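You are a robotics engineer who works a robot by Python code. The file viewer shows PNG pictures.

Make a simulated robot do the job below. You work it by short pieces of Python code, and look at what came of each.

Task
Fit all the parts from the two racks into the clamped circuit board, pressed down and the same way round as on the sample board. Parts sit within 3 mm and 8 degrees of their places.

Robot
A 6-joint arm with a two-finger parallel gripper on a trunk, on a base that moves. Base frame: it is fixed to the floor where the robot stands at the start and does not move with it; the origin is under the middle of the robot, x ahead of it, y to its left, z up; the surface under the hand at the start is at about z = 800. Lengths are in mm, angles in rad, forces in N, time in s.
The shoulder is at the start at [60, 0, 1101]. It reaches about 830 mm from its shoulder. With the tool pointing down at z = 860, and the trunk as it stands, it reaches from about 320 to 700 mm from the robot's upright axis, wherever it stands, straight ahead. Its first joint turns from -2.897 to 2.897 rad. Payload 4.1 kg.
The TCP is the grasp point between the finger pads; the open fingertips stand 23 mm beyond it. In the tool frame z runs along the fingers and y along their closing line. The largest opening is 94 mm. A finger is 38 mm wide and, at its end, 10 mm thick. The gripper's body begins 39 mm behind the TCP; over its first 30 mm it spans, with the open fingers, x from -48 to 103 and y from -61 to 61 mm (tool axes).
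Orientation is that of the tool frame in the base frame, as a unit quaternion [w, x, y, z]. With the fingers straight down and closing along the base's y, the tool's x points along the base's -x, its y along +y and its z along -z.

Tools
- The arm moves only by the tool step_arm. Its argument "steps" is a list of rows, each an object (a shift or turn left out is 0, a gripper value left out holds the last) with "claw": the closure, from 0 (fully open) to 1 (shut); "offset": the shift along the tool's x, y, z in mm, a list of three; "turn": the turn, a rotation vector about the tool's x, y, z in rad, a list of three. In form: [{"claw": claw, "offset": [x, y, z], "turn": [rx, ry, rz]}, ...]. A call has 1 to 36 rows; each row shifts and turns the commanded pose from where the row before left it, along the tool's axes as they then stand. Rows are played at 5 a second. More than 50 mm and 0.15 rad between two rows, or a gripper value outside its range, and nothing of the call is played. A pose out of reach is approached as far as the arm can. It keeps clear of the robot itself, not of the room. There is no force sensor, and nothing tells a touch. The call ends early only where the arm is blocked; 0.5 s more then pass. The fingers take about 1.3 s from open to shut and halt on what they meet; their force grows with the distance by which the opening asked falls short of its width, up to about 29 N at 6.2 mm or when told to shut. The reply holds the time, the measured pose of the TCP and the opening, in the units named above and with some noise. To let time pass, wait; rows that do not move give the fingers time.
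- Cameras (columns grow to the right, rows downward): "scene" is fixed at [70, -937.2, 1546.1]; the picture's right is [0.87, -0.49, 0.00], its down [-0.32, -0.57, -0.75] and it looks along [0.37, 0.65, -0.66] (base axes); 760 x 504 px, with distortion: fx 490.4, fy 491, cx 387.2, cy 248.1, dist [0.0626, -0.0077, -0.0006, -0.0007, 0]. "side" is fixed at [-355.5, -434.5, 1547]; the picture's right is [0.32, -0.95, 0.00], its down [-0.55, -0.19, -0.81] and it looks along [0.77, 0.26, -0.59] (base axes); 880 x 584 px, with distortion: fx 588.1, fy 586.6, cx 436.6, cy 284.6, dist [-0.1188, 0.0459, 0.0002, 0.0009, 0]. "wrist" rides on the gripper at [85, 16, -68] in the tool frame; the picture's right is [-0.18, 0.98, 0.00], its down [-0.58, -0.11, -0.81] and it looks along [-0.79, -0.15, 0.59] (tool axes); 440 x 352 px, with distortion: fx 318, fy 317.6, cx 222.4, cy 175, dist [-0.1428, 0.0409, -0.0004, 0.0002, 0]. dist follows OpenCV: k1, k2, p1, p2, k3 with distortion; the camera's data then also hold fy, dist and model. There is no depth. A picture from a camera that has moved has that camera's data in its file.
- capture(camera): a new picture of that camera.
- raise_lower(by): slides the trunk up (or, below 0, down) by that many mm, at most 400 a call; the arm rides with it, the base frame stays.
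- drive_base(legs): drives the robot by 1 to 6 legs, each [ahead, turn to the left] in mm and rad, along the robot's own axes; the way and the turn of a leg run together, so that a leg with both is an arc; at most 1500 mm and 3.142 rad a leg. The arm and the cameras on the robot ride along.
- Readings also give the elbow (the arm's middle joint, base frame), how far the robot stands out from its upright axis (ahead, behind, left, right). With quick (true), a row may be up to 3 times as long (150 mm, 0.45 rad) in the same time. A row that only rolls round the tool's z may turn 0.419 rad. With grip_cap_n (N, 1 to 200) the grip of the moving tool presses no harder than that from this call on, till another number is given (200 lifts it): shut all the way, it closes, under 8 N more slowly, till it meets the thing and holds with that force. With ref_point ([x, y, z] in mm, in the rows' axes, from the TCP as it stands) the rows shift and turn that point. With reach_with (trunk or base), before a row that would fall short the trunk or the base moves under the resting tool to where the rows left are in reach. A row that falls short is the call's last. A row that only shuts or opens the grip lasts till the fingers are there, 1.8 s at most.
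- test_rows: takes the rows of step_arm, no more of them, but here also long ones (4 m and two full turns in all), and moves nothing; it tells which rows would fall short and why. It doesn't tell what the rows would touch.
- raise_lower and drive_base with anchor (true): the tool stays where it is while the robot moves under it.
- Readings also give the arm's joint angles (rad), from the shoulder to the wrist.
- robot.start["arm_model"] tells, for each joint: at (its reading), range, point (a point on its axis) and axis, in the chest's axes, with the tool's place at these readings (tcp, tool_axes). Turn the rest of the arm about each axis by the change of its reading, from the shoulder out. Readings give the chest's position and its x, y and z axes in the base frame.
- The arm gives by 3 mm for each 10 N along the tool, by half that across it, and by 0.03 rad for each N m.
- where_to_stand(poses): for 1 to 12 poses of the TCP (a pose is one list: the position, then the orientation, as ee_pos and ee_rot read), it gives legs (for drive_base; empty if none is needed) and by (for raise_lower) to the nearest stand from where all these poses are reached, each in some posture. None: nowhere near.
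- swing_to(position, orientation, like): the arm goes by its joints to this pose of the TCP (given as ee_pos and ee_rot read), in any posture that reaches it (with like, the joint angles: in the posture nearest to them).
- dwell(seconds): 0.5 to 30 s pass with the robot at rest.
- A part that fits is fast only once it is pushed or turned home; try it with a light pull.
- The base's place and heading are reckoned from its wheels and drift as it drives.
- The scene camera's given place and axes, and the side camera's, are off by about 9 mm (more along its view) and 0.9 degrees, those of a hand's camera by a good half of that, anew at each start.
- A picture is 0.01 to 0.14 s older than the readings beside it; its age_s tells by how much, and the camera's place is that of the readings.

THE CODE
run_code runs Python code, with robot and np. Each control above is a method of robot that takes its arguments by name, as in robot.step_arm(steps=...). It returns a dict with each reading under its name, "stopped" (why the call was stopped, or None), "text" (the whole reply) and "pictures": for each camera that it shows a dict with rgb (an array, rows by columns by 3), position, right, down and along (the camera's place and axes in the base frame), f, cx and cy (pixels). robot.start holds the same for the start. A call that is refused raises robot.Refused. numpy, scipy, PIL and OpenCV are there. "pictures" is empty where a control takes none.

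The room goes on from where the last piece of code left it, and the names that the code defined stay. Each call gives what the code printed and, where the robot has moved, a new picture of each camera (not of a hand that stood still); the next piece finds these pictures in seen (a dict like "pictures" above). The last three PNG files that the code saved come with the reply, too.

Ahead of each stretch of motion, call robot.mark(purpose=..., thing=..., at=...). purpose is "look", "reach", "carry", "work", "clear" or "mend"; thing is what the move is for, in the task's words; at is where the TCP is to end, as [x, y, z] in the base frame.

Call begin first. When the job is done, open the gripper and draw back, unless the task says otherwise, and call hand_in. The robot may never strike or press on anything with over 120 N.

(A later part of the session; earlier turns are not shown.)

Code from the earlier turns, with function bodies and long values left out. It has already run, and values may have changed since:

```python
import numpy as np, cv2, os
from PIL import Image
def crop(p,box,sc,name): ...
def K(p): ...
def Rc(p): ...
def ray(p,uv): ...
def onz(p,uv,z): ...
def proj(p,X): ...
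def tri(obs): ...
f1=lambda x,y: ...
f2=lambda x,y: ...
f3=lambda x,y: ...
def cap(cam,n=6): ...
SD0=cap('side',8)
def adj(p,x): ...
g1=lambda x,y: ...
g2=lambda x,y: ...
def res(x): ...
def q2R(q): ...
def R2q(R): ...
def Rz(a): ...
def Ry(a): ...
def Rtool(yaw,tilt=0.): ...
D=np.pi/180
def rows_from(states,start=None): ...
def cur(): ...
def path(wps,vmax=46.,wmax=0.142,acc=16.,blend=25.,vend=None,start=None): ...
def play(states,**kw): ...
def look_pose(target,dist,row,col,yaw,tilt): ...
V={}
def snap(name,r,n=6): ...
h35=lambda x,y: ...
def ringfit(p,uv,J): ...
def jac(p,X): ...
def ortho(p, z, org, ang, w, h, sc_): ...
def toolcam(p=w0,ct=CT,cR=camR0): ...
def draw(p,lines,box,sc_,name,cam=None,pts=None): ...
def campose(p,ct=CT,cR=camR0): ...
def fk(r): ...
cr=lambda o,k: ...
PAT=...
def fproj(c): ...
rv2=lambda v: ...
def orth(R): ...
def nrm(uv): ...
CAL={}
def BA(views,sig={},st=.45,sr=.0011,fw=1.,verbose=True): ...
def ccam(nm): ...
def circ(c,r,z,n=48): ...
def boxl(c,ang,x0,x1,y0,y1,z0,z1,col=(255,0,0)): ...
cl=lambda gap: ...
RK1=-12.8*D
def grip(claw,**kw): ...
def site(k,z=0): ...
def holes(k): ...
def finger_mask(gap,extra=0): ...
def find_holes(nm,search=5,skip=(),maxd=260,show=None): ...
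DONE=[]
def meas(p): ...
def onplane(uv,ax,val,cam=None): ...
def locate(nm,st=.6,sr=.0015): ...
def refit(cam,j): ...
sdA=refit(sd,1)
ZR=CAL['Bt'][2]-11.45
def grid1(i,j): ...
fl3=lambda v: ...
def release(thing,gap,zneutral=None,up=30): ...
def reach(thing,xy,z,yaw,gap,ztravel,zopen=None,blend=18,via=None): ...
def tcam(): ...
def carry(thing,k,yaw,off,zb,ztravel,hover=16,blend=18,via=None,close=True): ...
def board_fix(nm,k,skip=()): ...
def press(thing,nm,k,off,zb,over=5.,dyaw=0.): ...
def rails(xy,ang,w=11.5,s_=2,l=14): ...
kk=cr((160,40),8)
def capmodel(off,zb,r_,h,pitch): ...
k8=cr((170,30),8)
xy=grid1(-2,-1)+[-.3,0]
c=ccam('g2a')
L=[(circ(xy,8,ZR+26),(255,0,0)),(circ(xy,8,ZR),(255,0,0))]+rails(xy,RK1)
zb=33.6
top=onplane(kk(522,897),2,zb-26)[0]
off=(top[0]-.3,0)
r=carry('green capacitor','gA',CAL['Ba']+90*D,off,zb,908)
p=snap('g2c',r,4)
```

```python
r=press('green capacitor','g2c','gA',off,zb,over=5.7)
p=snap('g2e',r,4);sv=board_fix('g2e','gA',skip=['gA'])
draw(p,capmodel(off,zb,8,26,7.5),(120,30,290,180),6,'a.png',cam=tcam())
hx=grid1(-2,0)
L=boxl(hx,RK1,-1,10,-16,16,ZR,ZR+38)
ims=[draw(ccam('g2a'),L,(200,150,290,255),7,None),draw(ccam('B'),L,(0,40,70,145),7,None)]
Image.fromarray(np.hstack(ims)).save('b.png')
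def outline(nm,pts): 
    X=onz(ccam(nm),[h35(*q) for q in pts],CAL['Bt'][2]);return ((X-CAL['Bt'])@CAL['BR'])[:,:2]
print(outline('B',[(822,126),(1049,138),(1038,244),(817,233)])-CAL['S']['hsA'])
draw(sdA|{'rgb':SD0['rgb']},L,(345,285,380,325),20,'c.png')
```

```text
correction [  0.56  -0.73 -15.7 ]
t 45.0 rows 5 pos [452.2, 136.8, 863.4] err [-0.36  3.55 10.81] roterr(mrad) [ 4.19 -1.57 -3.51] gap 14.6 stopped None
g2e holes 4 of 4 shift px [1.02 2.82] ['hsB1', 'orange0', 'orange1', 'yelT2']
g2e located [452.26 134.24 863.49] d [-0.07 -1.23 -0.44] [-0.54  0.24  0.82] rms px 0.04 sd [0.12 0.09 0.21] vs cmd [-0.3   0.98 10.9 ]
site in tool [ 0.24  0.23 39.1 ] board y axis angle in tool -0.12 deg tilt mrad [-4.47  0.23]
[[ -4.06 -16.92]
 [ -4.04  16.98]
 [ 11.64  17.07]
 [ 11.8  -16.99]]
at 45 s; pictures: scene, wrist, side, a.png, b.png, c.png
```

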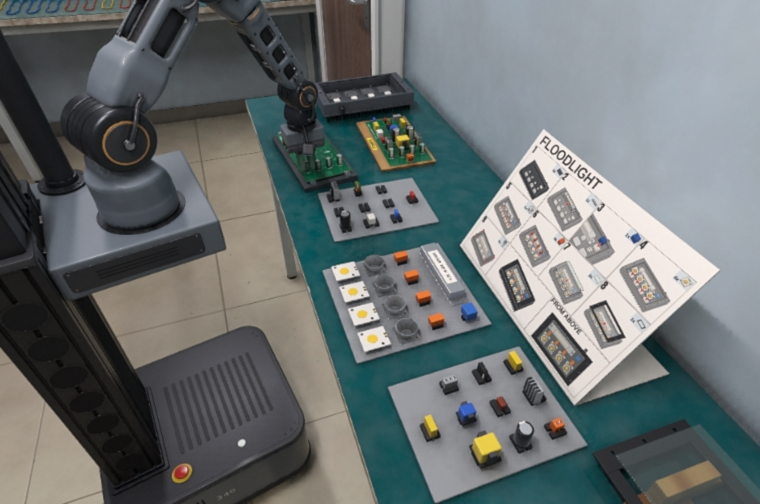

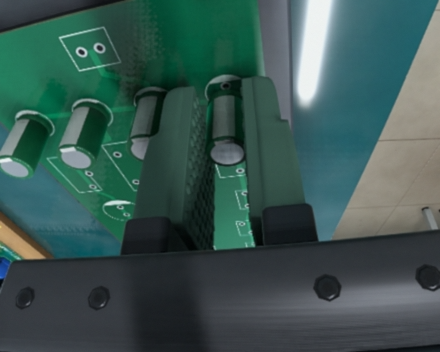

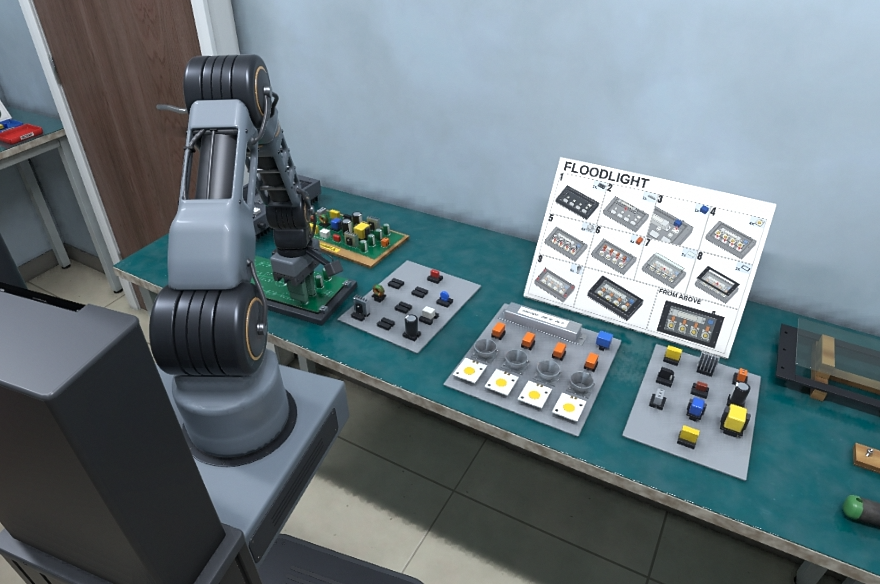

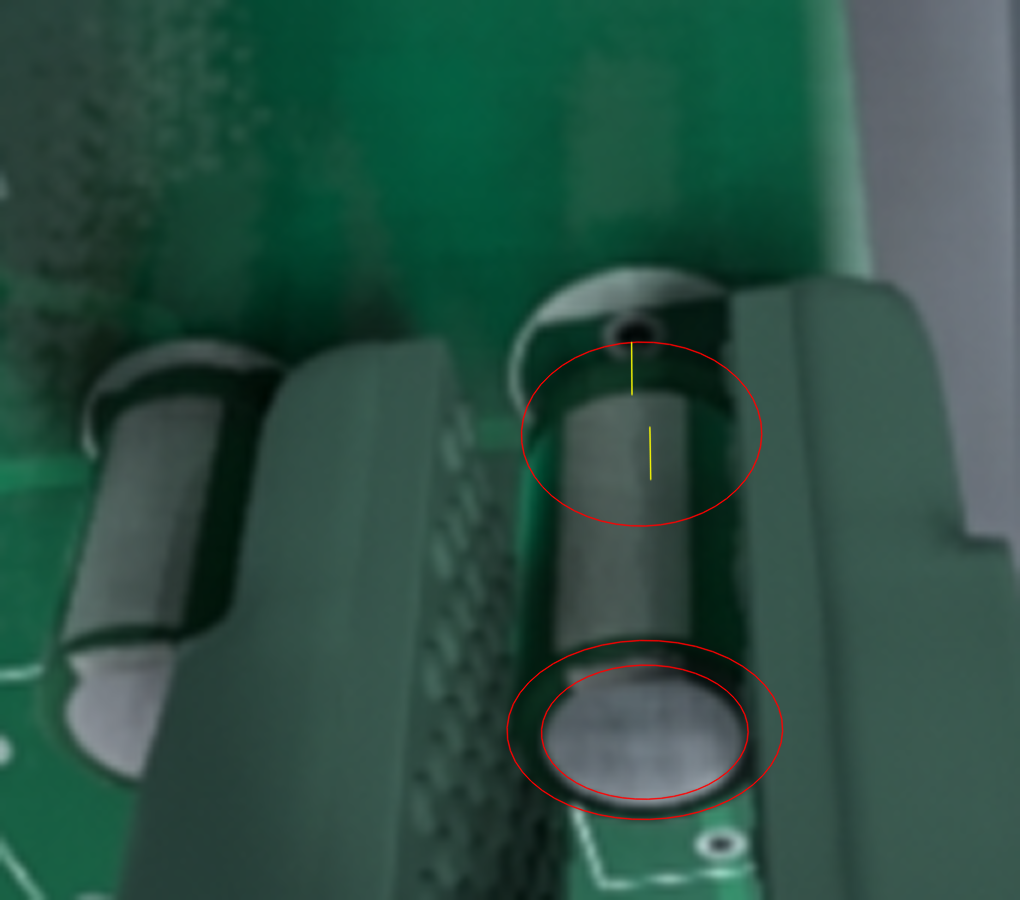

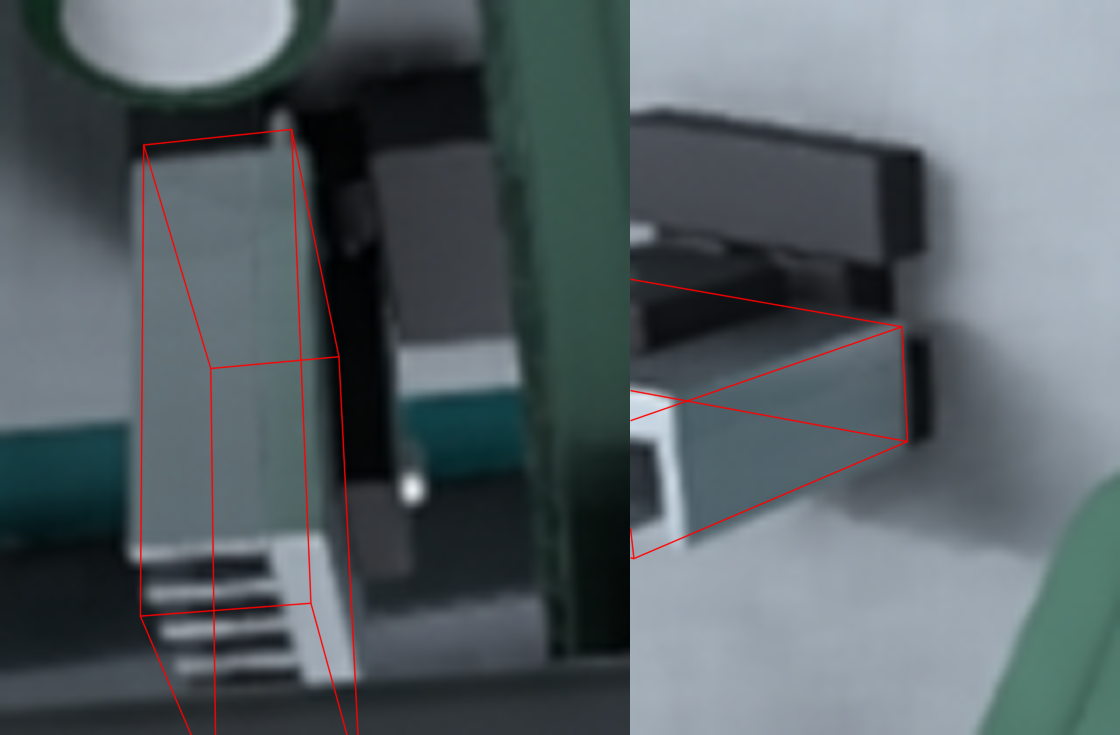

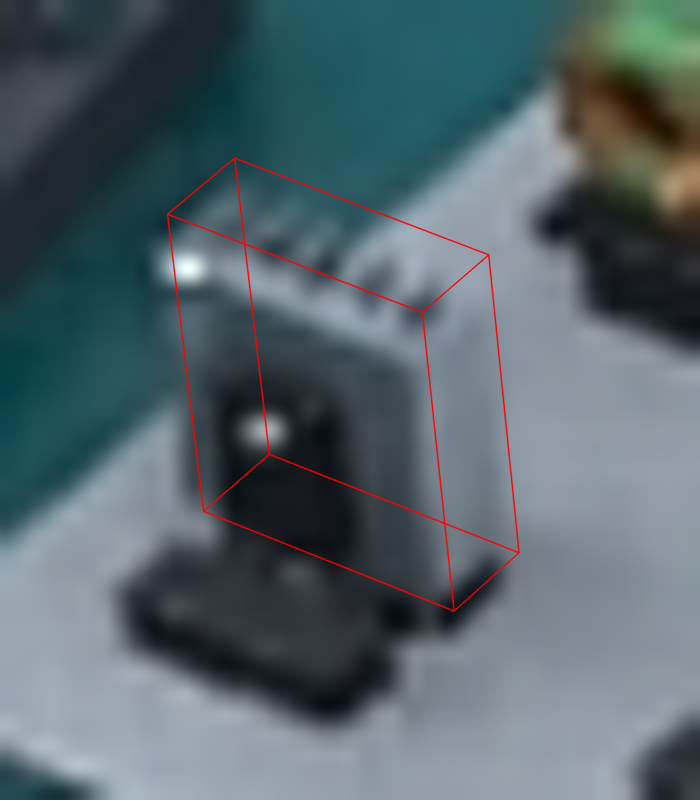

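```python
k6=cr((120,30),6);print(onplane(k6(645,738),2,7.6))
t,R=CAL['pose']['g2e'];c_=cur()
robot.mark(purpose='mend',thing='green capacitor',at=fl3(t+[0,0,1]))
a=c_.copy();a[2]=864.2;b=a.copy();b[:2]+=(R@[.7,.2,0])[:2];b[2]=865.0
r=play([a,b])
p=snap('g2f',r,4);sv=board_fix('g2f','gA')
draw(p,capmodel((-.6,0),zb,8,26,7.5),(190,60,270,180),10,'a.png',cam=tcam())
crop(p,(205,70,250,110),22,'b.png')
```

```text
[[-0.51 -0.01  7.6 ]]
t 45.6 rows 2 pos [453.2, 135.1, 864.4] err [ 0.89  2.53 -0.6 ] roterr(mrad) [ 1.57  4.19 -3.51] gap 14.5 stopped None
g2f holes 4 of 4 shift px [-0.27  2.67] ['hsB1', 'orange0', 'orange1', 'yelT2']
g2f located [452.31 133.7  864.34] d [-0.5  -0.93 -0.56] [-0.52  0.37  0.92] rms px 0.04 sd [0.12 0.09 0.22] vs cmd [-0.    1.13 -0.66]
site in tool [-0.41  0.12 39.95] board y axis angle in tool -0.11 deg tilt mrad [-1.43  5.05]
at 46 s; pictures: scene, wrist, side, a.png, b.png
```

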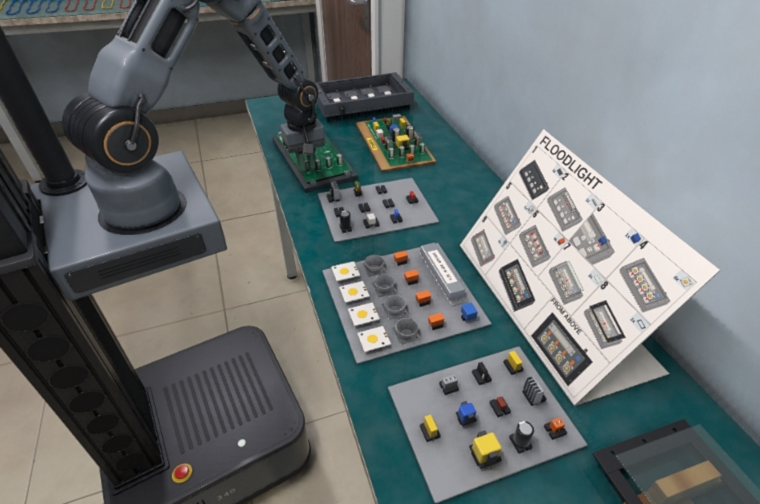

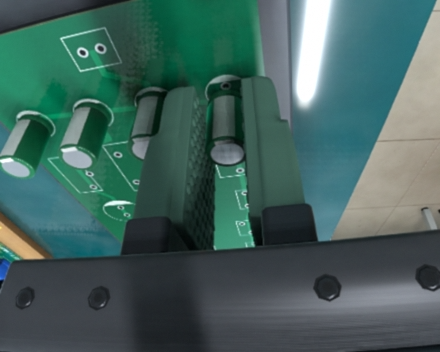

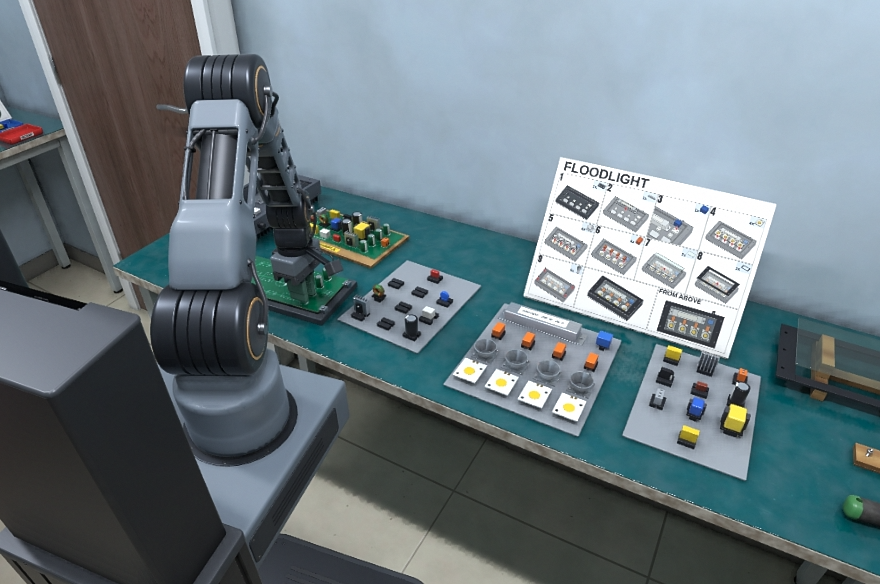

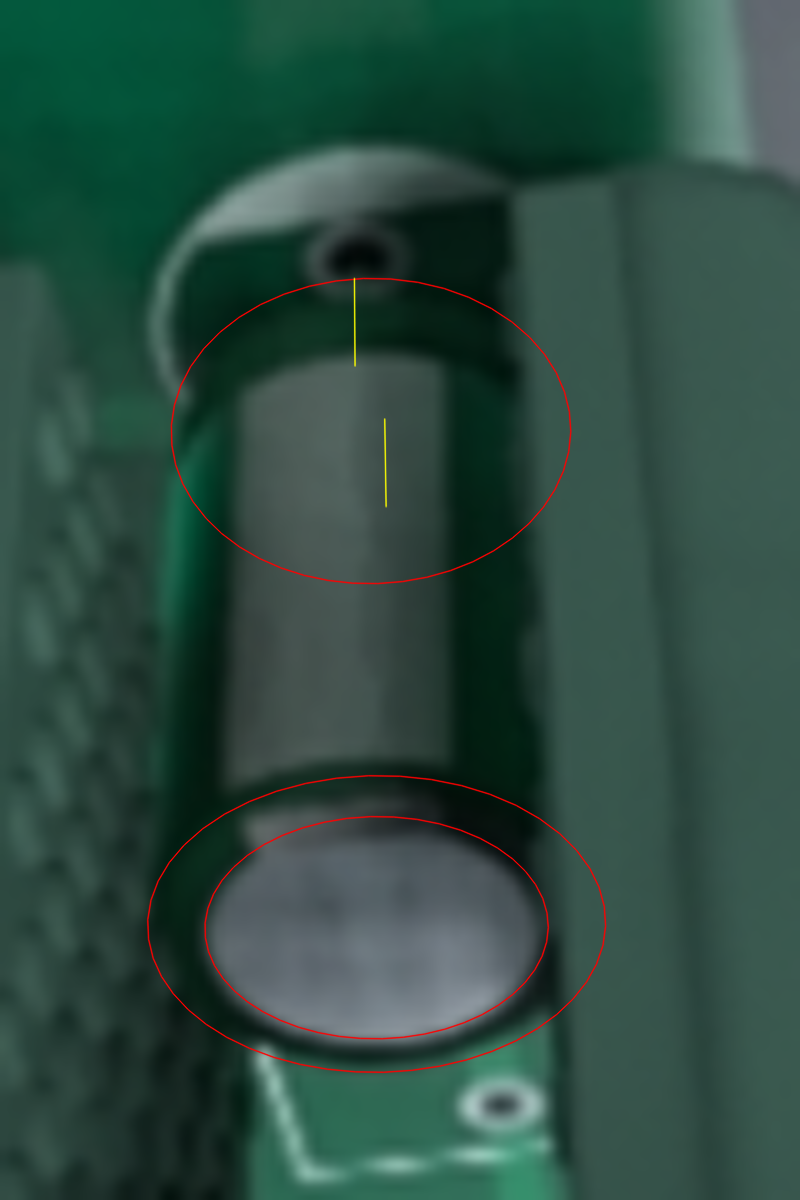

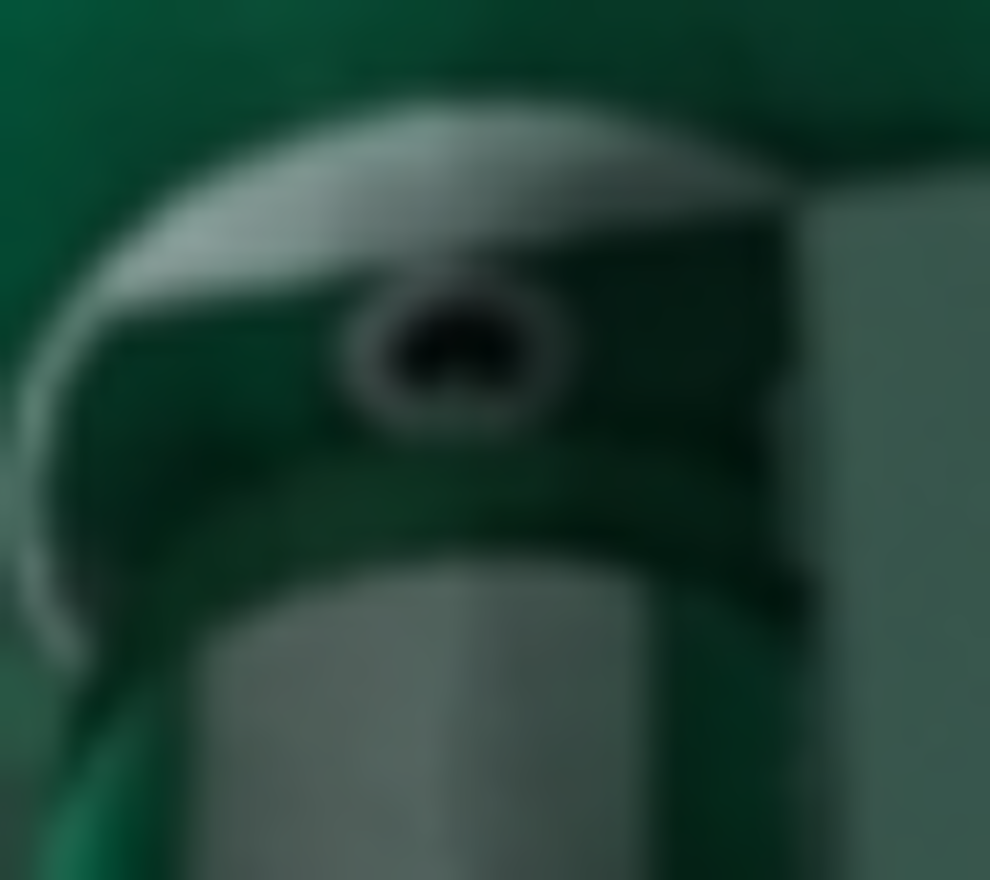

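```python
t,R=CAL['pose']['g2f'];c_=cur()
robot.mark(purpose='work',thing='green capacitor',at=fl3(t+[0,0,-6]))
a=c_.copy();a[:2]+=(R@[.35,.1,0])[:2];a[2]-=.5;b=a.copy();b[2]-=3.8
r=play([a,b])
p=snap('g2g',r,3);sv=board_fix('g2g','gA',skip=['gA'])
if sv[2]<38.5:
    b=cur();b[2]=852.3
    r=play(path([b],acc=5,vend=3))
    p=snap('g2h',r,3);sv=board_fix('g2h','gA',skip=['gA'])
draw(p,capmodel((-.6,0),zb,8,26,7.5),(120,30,290,180),6,'a.png',cam=tcam())
```

```text
t 46.3 rows 2 pos [452.5, 132.8, 861.5] err [0.32 0.57 0.8 ] roterr(mrad) [ 2.93  2.73 -3.51] gap 14.5 stopped None
g2g holes 5 of 5 shift px [-1.24 -0.78] ['hsB1', 'hsB2', 'orange0', 'orange1', 'yelT2']
g2g located [452.16 133.   861.95] d [-0.41  0.37  0.25] [-0.55  0.22  2.35] rms px 0.04 sd [0.12 0.09 0.21] vs cmd [-0.02  0.77  1.25]
site in tool [-1.12  0.14 37.56] board y axis angle in tool -0.10 deg tilt mrad [-1.64  2.42]
t 47.1 rows 2 pos [452.8, 132.9, 856.9] err [0.62 0.67 4.6 ] roterr(mrad) [ 1.36 -1.46 -4.87] gap 14.5 stopped None
g2h holes 4 of 4 shift px [-0.87 -0.8 ] ['hsB2', 'orange0', 'orange1', 'yelT2']
g2h located [451.92 132.95 857.91] d [-0.33  0.27  0.28] [-0.09  0.21  0.85] rms px 0.03 sd [0.12 0.09 0.21] vs cmd [-0.26  0.72  5.61]
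site in tool [-1.19  0.03 33.52] board y axis angle in tool -0.14 deg tilt mrad [-1.49 -0.93]
at 47 s; pictures: scene, wrist, side, a.png
```

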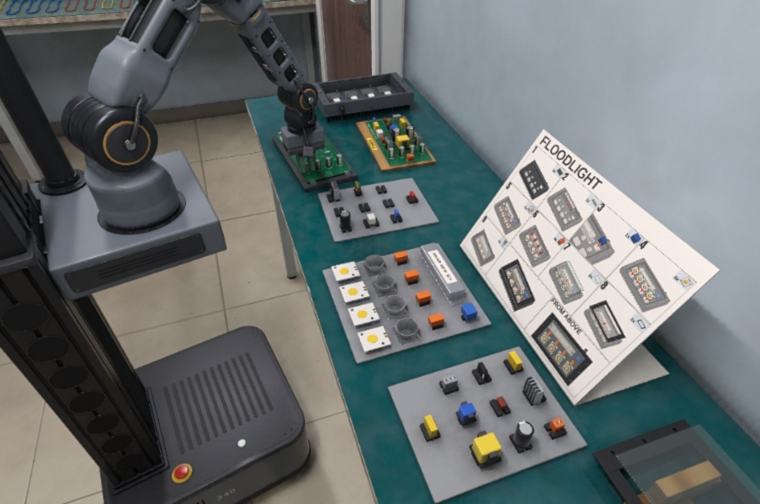

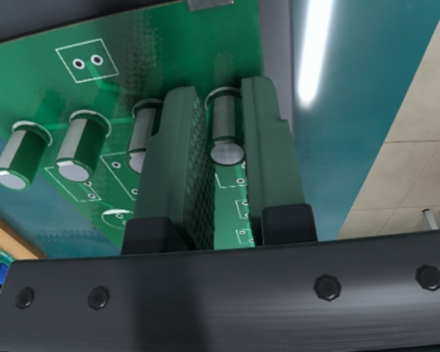

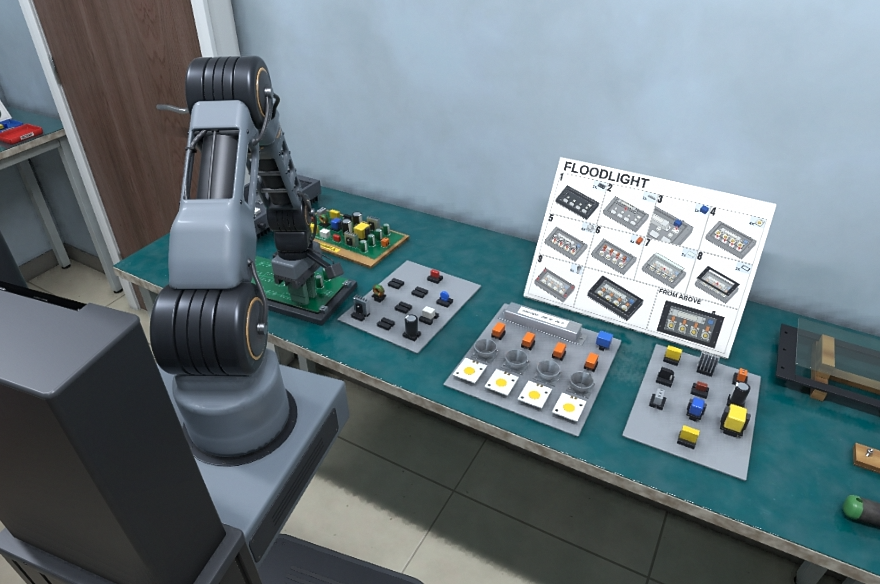

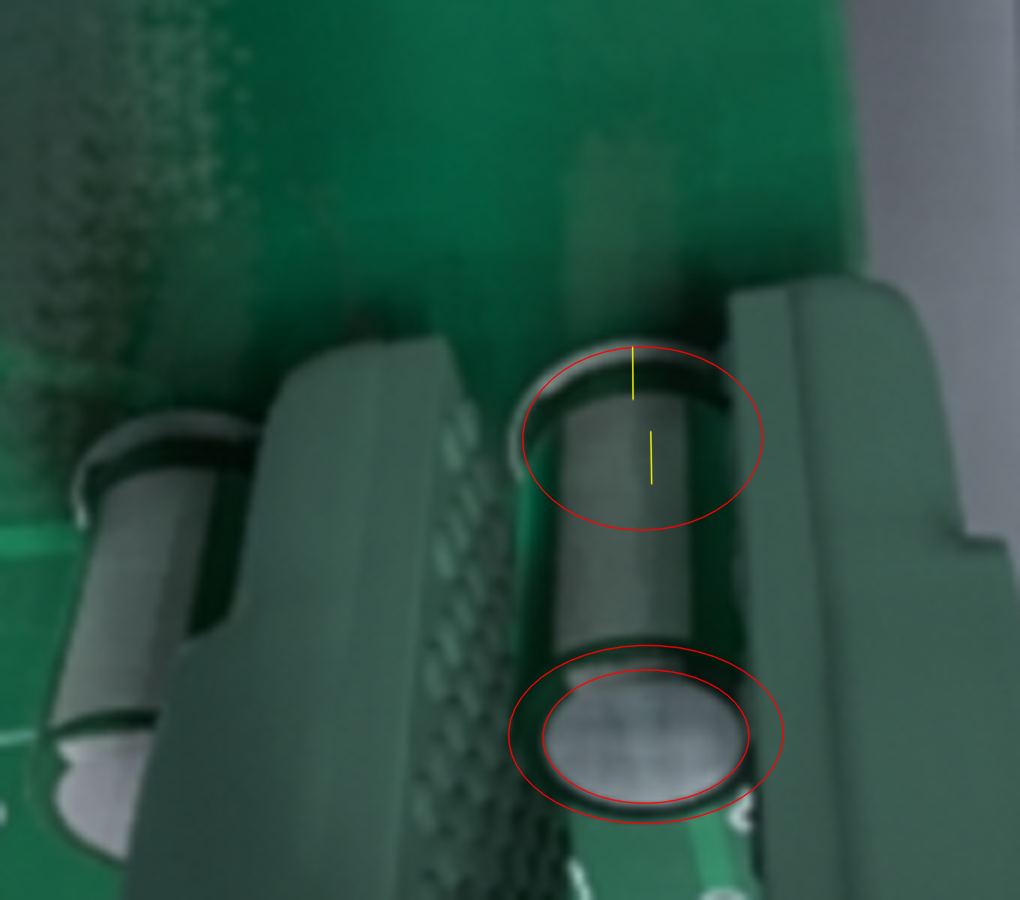

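```python
ZR=CAL['Bt'][2]-11.3
# pin view g2a to the capacitor it held
t,R=meas(V['g2a']);t=np.r_[grid1(-2,-1)+[-.3,0],ZR]-R@np.array([-.2,-.7,33.6]);CAL['pose']['g2a']=(t,R);print(t)
def rackcam(nm,xy,ang):
    c=dict(ccam(nm));Rr_=Rz(ang);c['position']=Rr_.T@(c['position']-np.r_[xy,ZR])
    for k in('right','down','along'):c[k]=Rr_.T@c[k]
    return c
c=rackcam('g2a',grid1(-2,0)+[-.3,0],RK1);k7=cr((200,150),7)
print('bottom',onplane([k7(135,162),k7(308,148)],2,0,c))
y0=onplane([k7(135,162),k7(308,148)],2,0,c)[:,1].mean()
print('top',onplane([k7(130,548),k7(323,533)],1,y0,c),'pin',onplane([k7(280,112)],1,y0+3.5,c))
print('far top',onplane([k7(362,680),k7(303,686)],1,y0+32,c),'trans',onplane([k7(395,482),k7(340,482)],1,y0+8,c),'screw',onplane([k7(412,488)],1,y0+16,c))
c=rackcam('B',grid1(-2,0)+[-.3,0],RK1);kb=cr((0,40),7)
print('B bottom',onplane([kb(900-630,328),kb(905-630,441)],2,0,c),'top',onplane([kb(675-630,398),kb(688-630,546)],1,16,c))
```

```text
[457.32 -45.79 846.66]
bottom [[ 10.77 -16.46  -0.  ]
 [ -1.99 -15.99   0.  ]]
top [[ 10.9  -16.23  31.47]
 [ -1.82 -16.23  31.5 ]] pin [[  0.31 -12.73  -6.17]]
far top [[-1.38 15.77 27.99]
 [ 3.23 15.77 28.13]] trans [[-6.25 -8.23 23.88]
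 [-2.42 -8.23 23.51]] screw [[-7.02 -0.23 20.15]]
B bottom [[-0.57 16.02  0.  ]
 [10.27 15.95  0.  ]] top [[-1.18 16.   31.04]
 [11.29 16.   31.26]]
at 47 s; pictures: none, as the robot has not moved
```

```python
r=release('green capacitor',19.3,857.9);DONE.append('gA')
hx=grid1(-2,0)+[-.3,0];xy=hx+(Rz(RK1)@[3,0,0])[:2]
r=reach('heat sink in the first rack',xy+[.3,-.5],848.5,RK1,44,892)
p=snap('hAa',r,4);c=ccam('hAa');print(meas(p)[0])
def hsmodel(c_,ang,z):
    R=Rz(ang);f=lambda q:np.array(q,float)@R.T+[c_[0],c_[1],0]
    return boxl(c_,ang,-1.5,10.75,-16,16,z,z+31.5)+[(f([[x,y,z],[x,y,z-5.6]]),(255,255,0)) for x,y in PAT['hsA']]
draw(c,hsmodel(hx,RK1,ZR),(140,40,320,200),7,'a.png')
```

```text
t 48.0 rows 2 pos [453.5, 132.2, 857.2] err [ 1.32 -0.03 -0.7 ] roterr(mrad) [ 2.82 -0.1  -4.87] gap 19.6 stopped None
t 52.0 rows 18 pos [476.6, 14.1, 847.6] err [ 1.6   0.64 -0.9 ] roterr(mrad) [ 2.21  1.76 -2.99] gap 43.5 stopped None
[476.06  13.99 848.62]
at 52 s; pictures: scene, wrist, side, a.png
```

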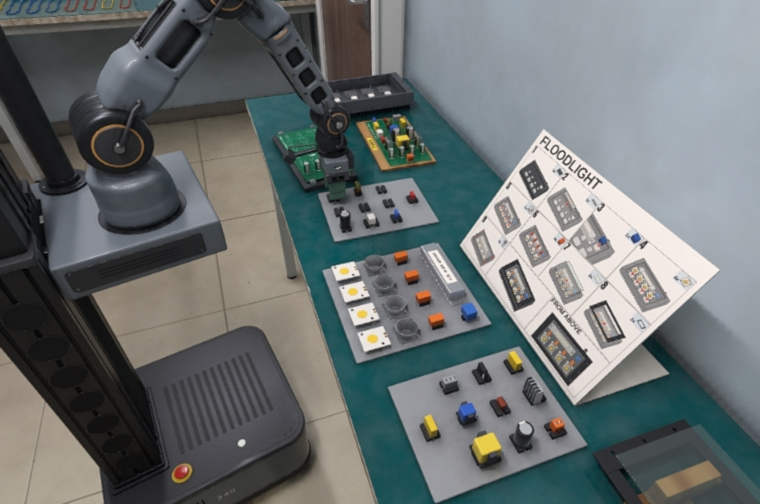

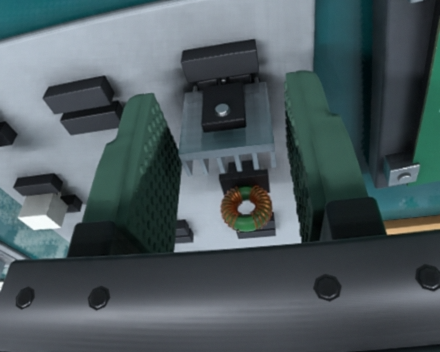

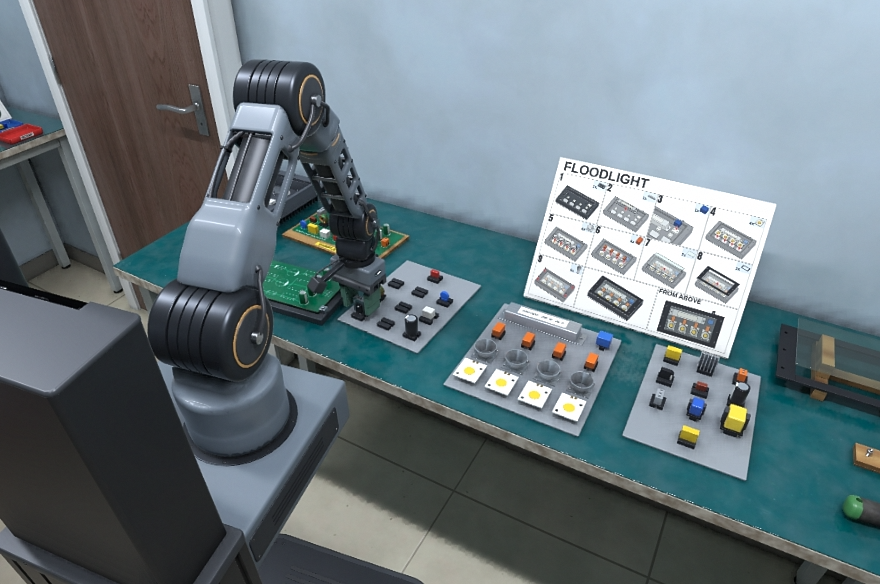

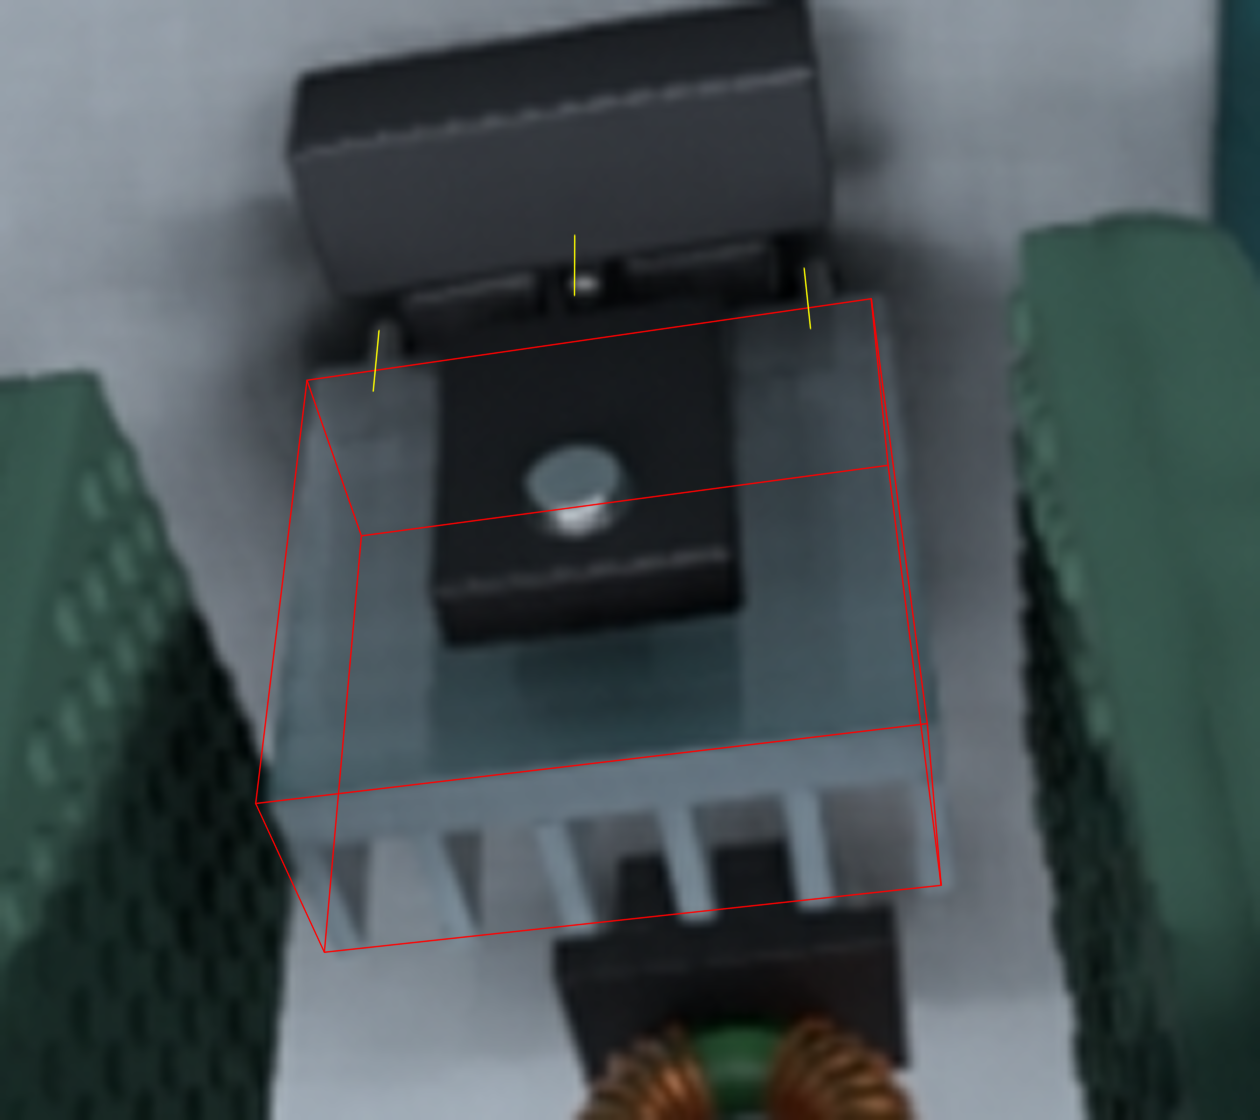

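```python
k7=cr((140,40),7);zb=848.3-ZR
tips=onplane([k7(386,325),k7(818,263)],2,zb+5.6);print(zb,tips,onplane([k7(312,376),k7(878,296)],2,zb))
off=(tips[:,0].mean(),0)
r=carry('heat sink','hsA',CAL['Ba'],off,zb,903,hover=9.5)
p=snap('hAc',r,6);sv=board_fix('hAc','hsA')
def inhand(off,zb,ang): 
    # part frame -> tool frame (z flips); ang: turn of the part about the vertical as against the tool at yaw 0
    return lambda L:[((np.array(q,float)@(Rz(ang)).T)*[-1,1,-1]+[off[0],off[1],zb],c) for q,c in L]
draw(p,inhand(off,zb,0)(hsmodel((0,0),0,0)),(165,55,290,185),9,'a.png',cam=tcam())
crop(p,(175,60,275,110),14,'b.png')
```

```text
35.23827003552026 [[  4.68 -12.26  40.84]
 [  4.68  12.99  40.84]] [[  6.15 -15.88  35.24]
 [  6.13  16.04  35.24]]
t 53.0 rows 1 pos [476.8, 13.9, 847.4] err [ 1.8   0.44 -1.1 ] roterr(mrad) [ 2.21  1.76 -2.99] gap 31.2 stopped None
t 55.3 rows 10 pos [461.8, 175.0, 869.3] err [0.2  0.41 0.18] roterr(mrad) [-2.07 -1.93 -4.56] gap 31.2 stopped None
hAc holes 15 of 15 shift px [1.36 0.36] ['blueT0', 'blueT1', 'blueT2', 'blueT3', 'hsA0', 'hsA1', 'hsB0', 'hsB1', 'hsB2', 'red0', 'red1', 'white0', 'white1', 'yF0', 'yelT3']
hAc located [462.3  174.87 869.24] d [ 0.41 -0.47 -0.77] [0.36 0.1  0.17] rms px 0.04 sd [0.04 0.04 0.06] vs cmd [0.7  0.28 0.13]
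site in tool [ 5.43 -0.26 44.86] board y axis angle in tool 89.75 deg tilt mrad [-1.78 -1.86]
at 55 s; pictures: scene, wrist, side, a.png, b.png
```

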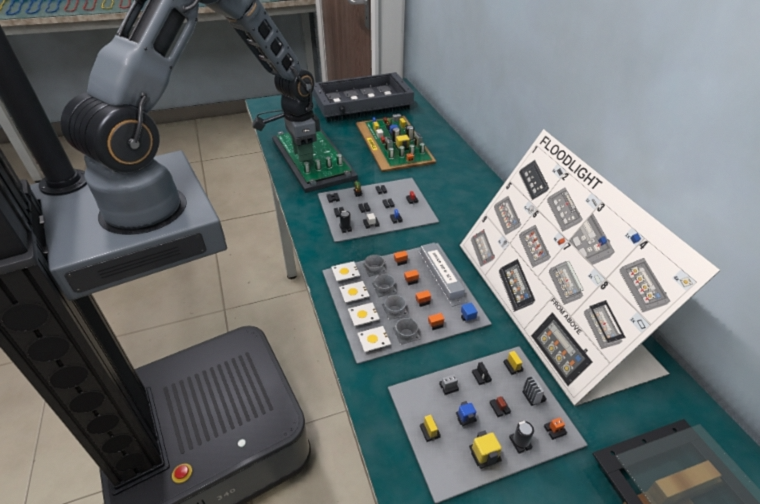

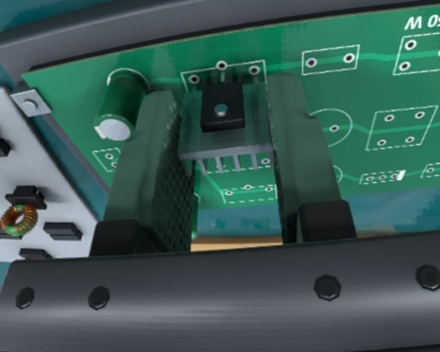

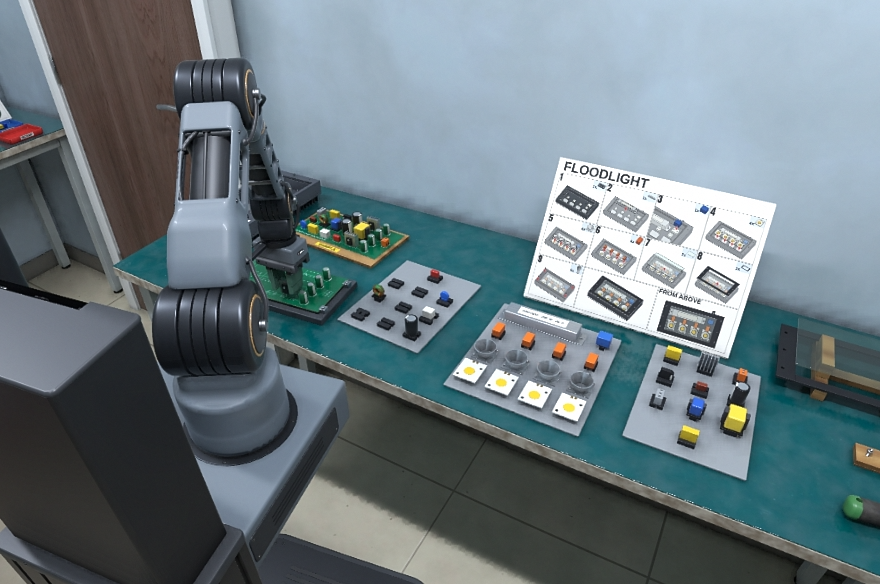

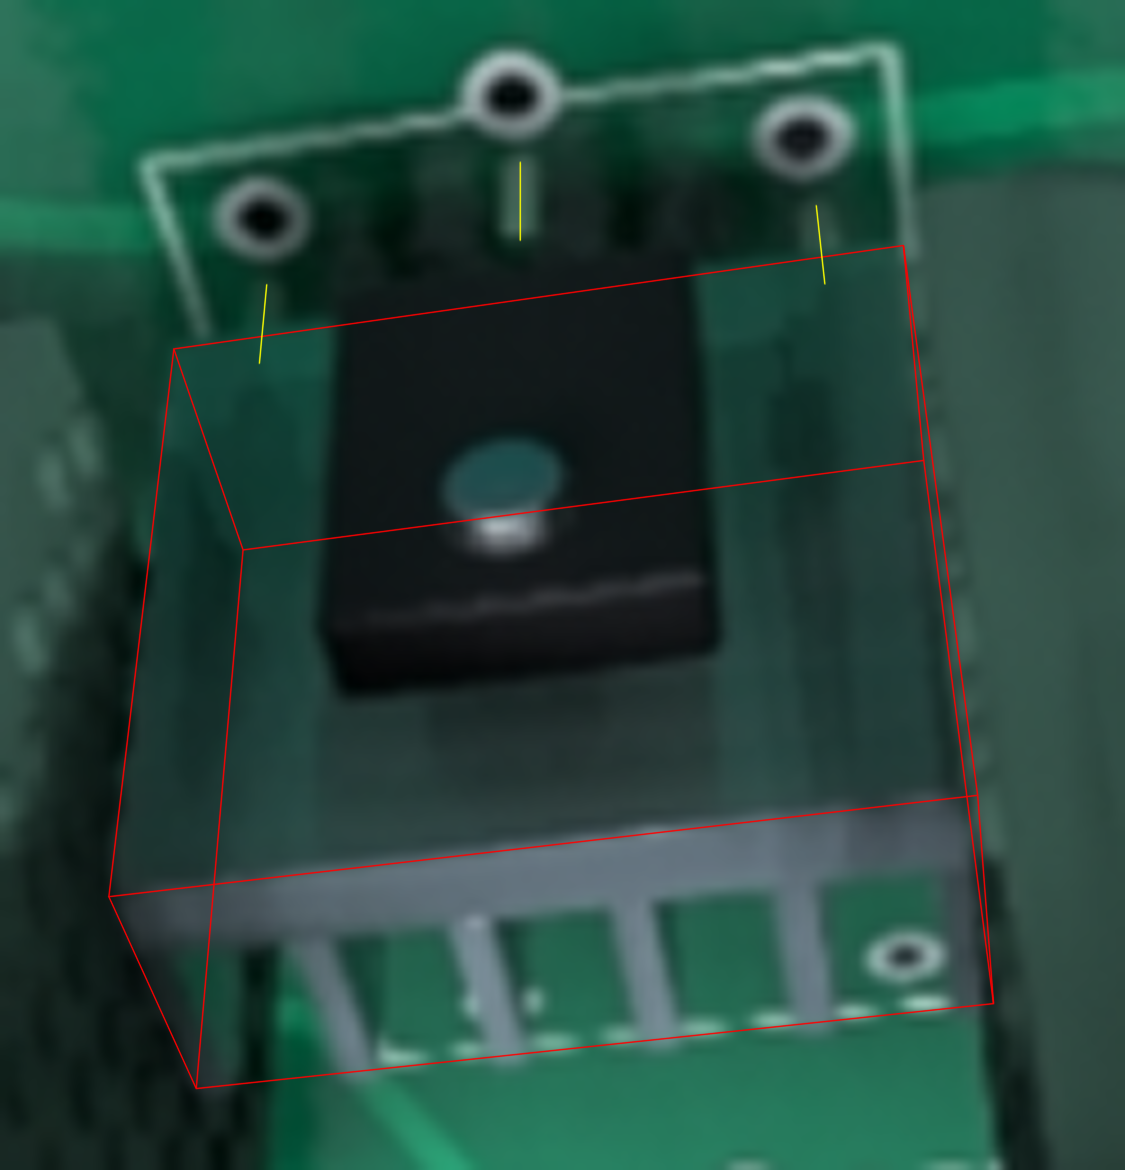

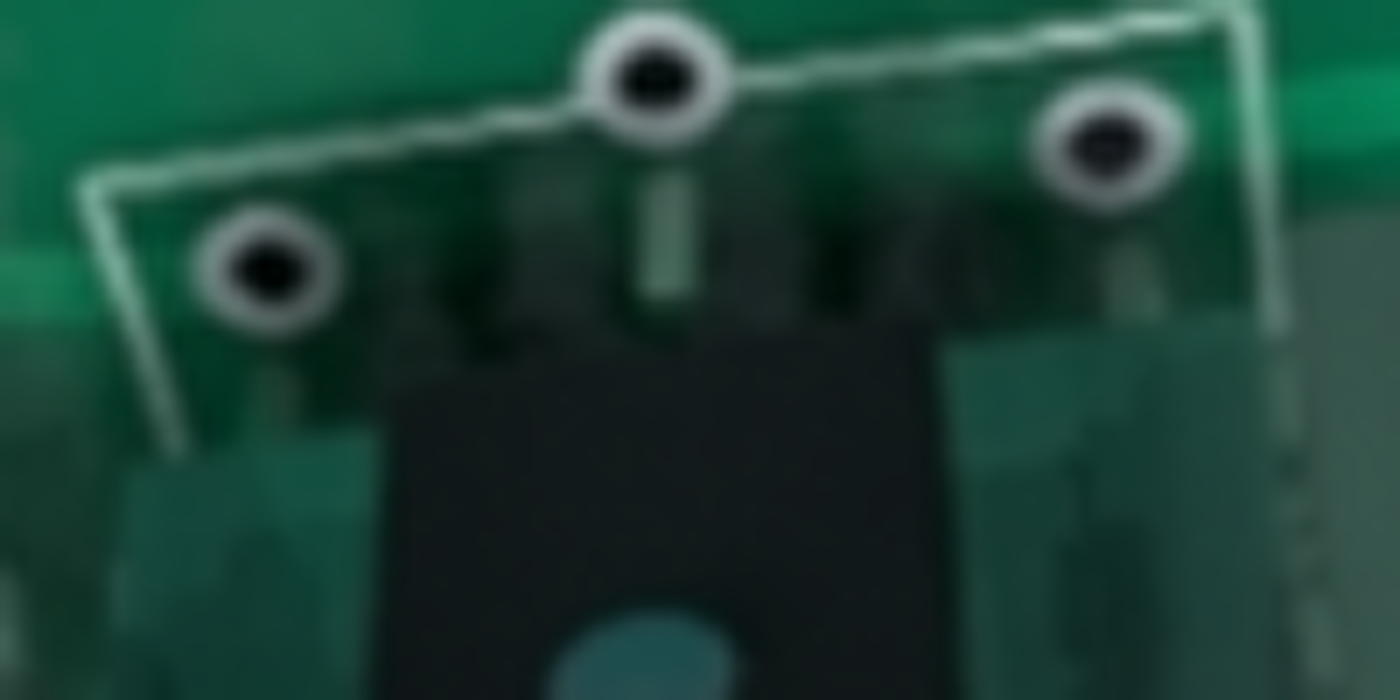

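```python
def insert(thing,nm,k,off,zb,dyaw=0.,over=5.5,L=5.6,skip=()):
    t,R=CAL['pose'][nm];d=site(k)-(t+R@np.array([off[0],off[1],zb]));c=cur()
    robot.mark(purpose='work',thing=thing,at=fl3(t+d));print('correction',d)
    n=c.copy();n[:3]+=d;n[3]+=dyaw
    a=n.copy();a[2]=min(c[2],max(n[2]+L+2.2,c[2]-3));m=n.copy();m[2]+=L+.3;b=n.copy();b[2]+=L-3.2
    CAL['neutral']=n[2]
    r=play([a,m,b]);p=snap(nm+'1',r,3);sv=board_fix(nm+'1',k,skip=[k]+list(skip))
    print('height over seat %.2f'%(sv[2]-zb),'offset',sv[:2]-off)
    if sv[2]-zb<L-1.0: return home(thing,nm,k,off,zb,over,skip)
    print('NOT ENTERED');return p,sv
def home(thing,nm,k,off,zb,over=5.5,skip=()):
    b=cur();b[2]=CAL['neutral']-over
    r=play(path([b],acc=5,vend=3));p=snap(nm+'2',r,3);sv=board_fix(nm+'2',k,skip=[k]+list(skip))
    print('height over seat %.2f'%(sv[2]-zb),'offset',sv[:2]-off);return p,sv
off=(4.45,-.03)
p,sv=insert('heat sink','hAc','hsA',off,zb)
draw(p,inhand(off,zb,0)(hsmodel((0,0),0,0)),(165,55,290,185),8,'a.png',cam=tcam())
```

```text
correction [-0.98 -0.17 -9.62]
t 56.4 rows 3 pos [462.7, 176.0, 863.2] err [2.08 1.58 1.3 ] roterr(mrad) [-2.07 -1.93 -4.56] gap 31.2 stopped None
hAc1 holes 13 of 13 shift px [0.89 1.52] ['blueT0', 'blueT1', 'blueT2', 'blueT3', 'bridge0', 'hsB0', 'hsB1', 'hsB2', 'red0', 'red1', 'white0', 'white1', 'yelT3']
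hAc1 located [461.52 174.8  862.49] d [-0.4  -0.45 -0.69] [0.7  0.42 1.42] rms px 0.03 sd [0.05 0.05 0.09] vs cmd [0.9  0.38 0.6 ]
site in tool [ 4.63 -0.15 38.11] board y axis angle in tool 89.80 deg tilt mrad [-1.26 -1.58]
height over seat 2.87 offset [ 0.18 -0.12]
t 57.1 rows 2 pos [462.8, 176.2, 860.0] err [2.18 1.78 6.  ] roterr(mrad) [-2.07 -1.93 -4.56] gap 31.2 stopped None
hAc2 holes 11 of 11 shift px [0.9 0.6] ['blueT0', 'blueT1', 'blueT2', 'blueT3', 'hsB0', 'hsB1', 'red0', 'red1', 'white0', 'white1', 'yelT3']
hAc2 located [461.59 174.86 859.81] d [-0.52 -0.56  0.01] [1.14 0.45 0.91] rms px 0.06 sd [0.05 0.05 0.09] vs cmd [0.97 0.44 5.81]
site in tool [ 4.68 -0.28 35.42] board y axis angle in tool 89.78 deg tilt mrad [-0.93 -0.04]
height over seat 0.19 offset [ 0.23 -0.25]
at 57 s; pictures: scene, wrist, side, a.png
```

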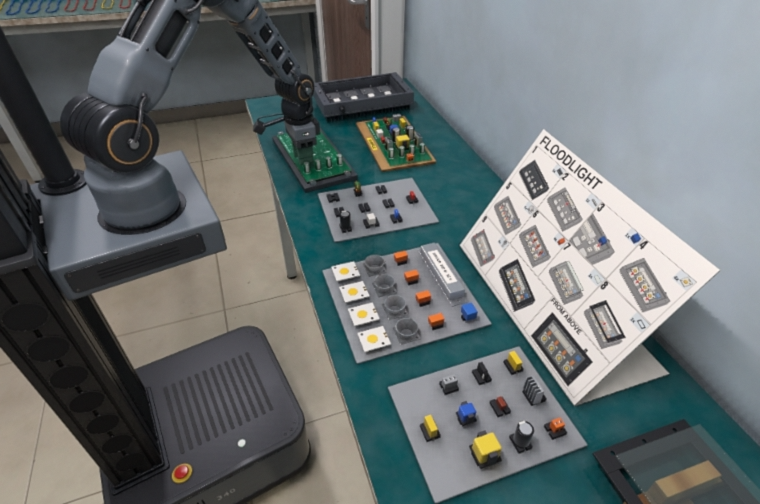

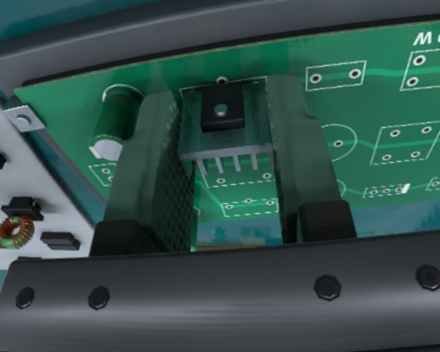

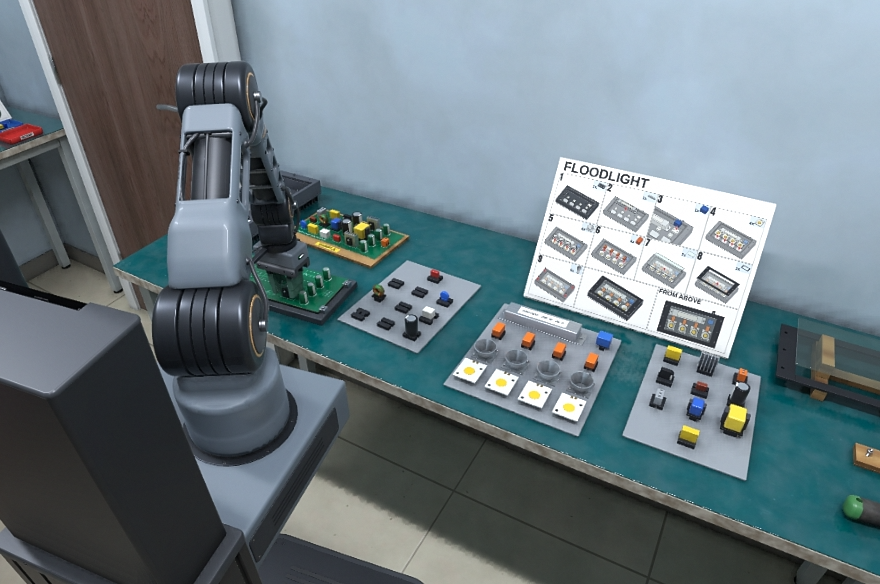

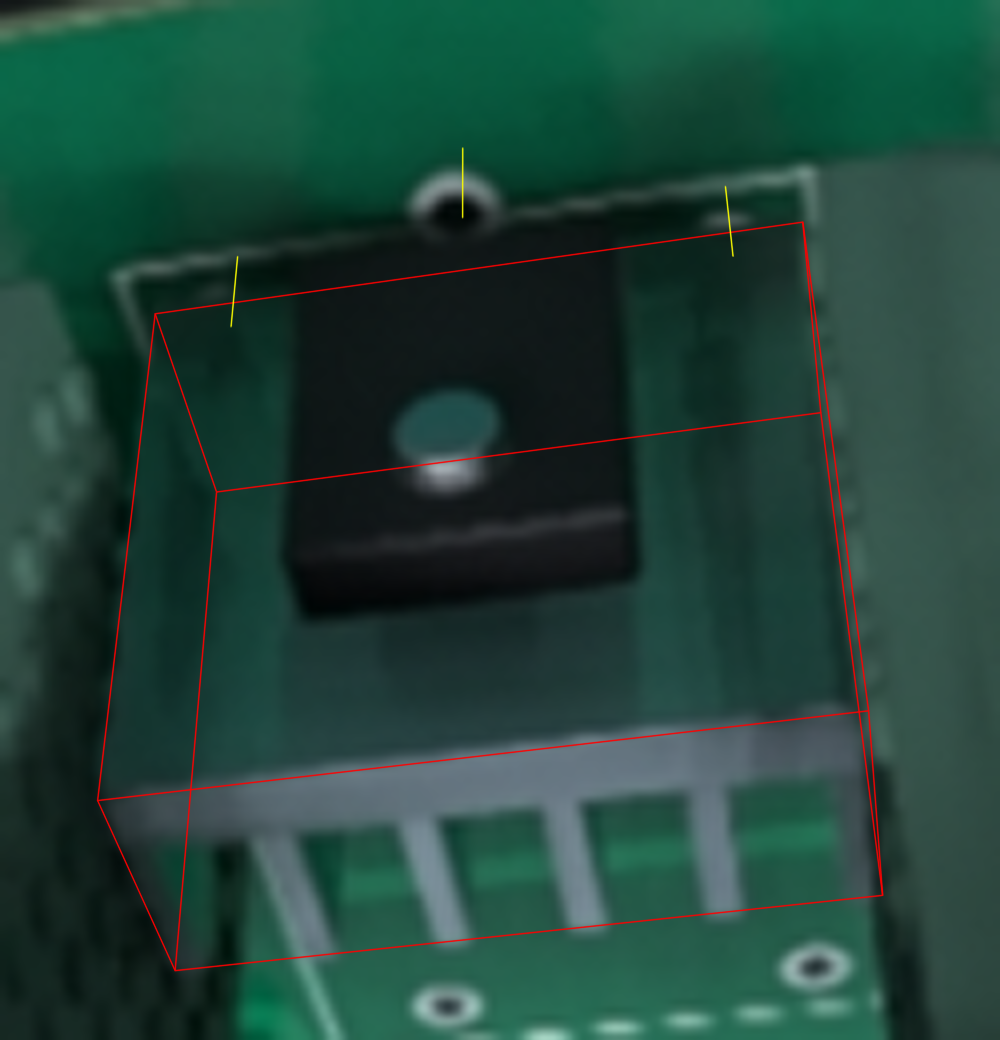

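```python
r=release('heat sink',36,CAL['neutral']);DONE.append('hsA')
xy=grid1(-2,-2)+[-.4,0];print(xy)
r=reach('black capacitor in the first rack',xy+[0,-.7],852.5,RK1+90*D,37,897)
p=snap('bAa',r,4);c=ccam('bAa');print(meas(p)[0])
L=[(circ(xy,12.5,ZR+36),(255,0,0)),(circ(xy,12.5,ZR),(255,0,0))]+rails(xy,RK1,l=16)
draw(c,L,(140,40,320,230),6,'a.png')
```

```text
t 58.1 rows 2 pos [459.7, 174.0, 858.7] err [-0.92 -0.42 -0.8 ] roterr(mrad) [-2.07 -1.93 -4.56] gap 36.1 stopped None
[ 444.21 -106.3 ]
t 61.9 rows 16 pos [445.0, -106.1, 851.5] err [ 0.79  0.9  -1.  ] roterr(mrad) [ 1.56  1.25 -0.41] gap 36.1 stopped None
[ 444.95 -106.52  851.88]
at 62 s; pictures: scene, wrist, side, a.png
```

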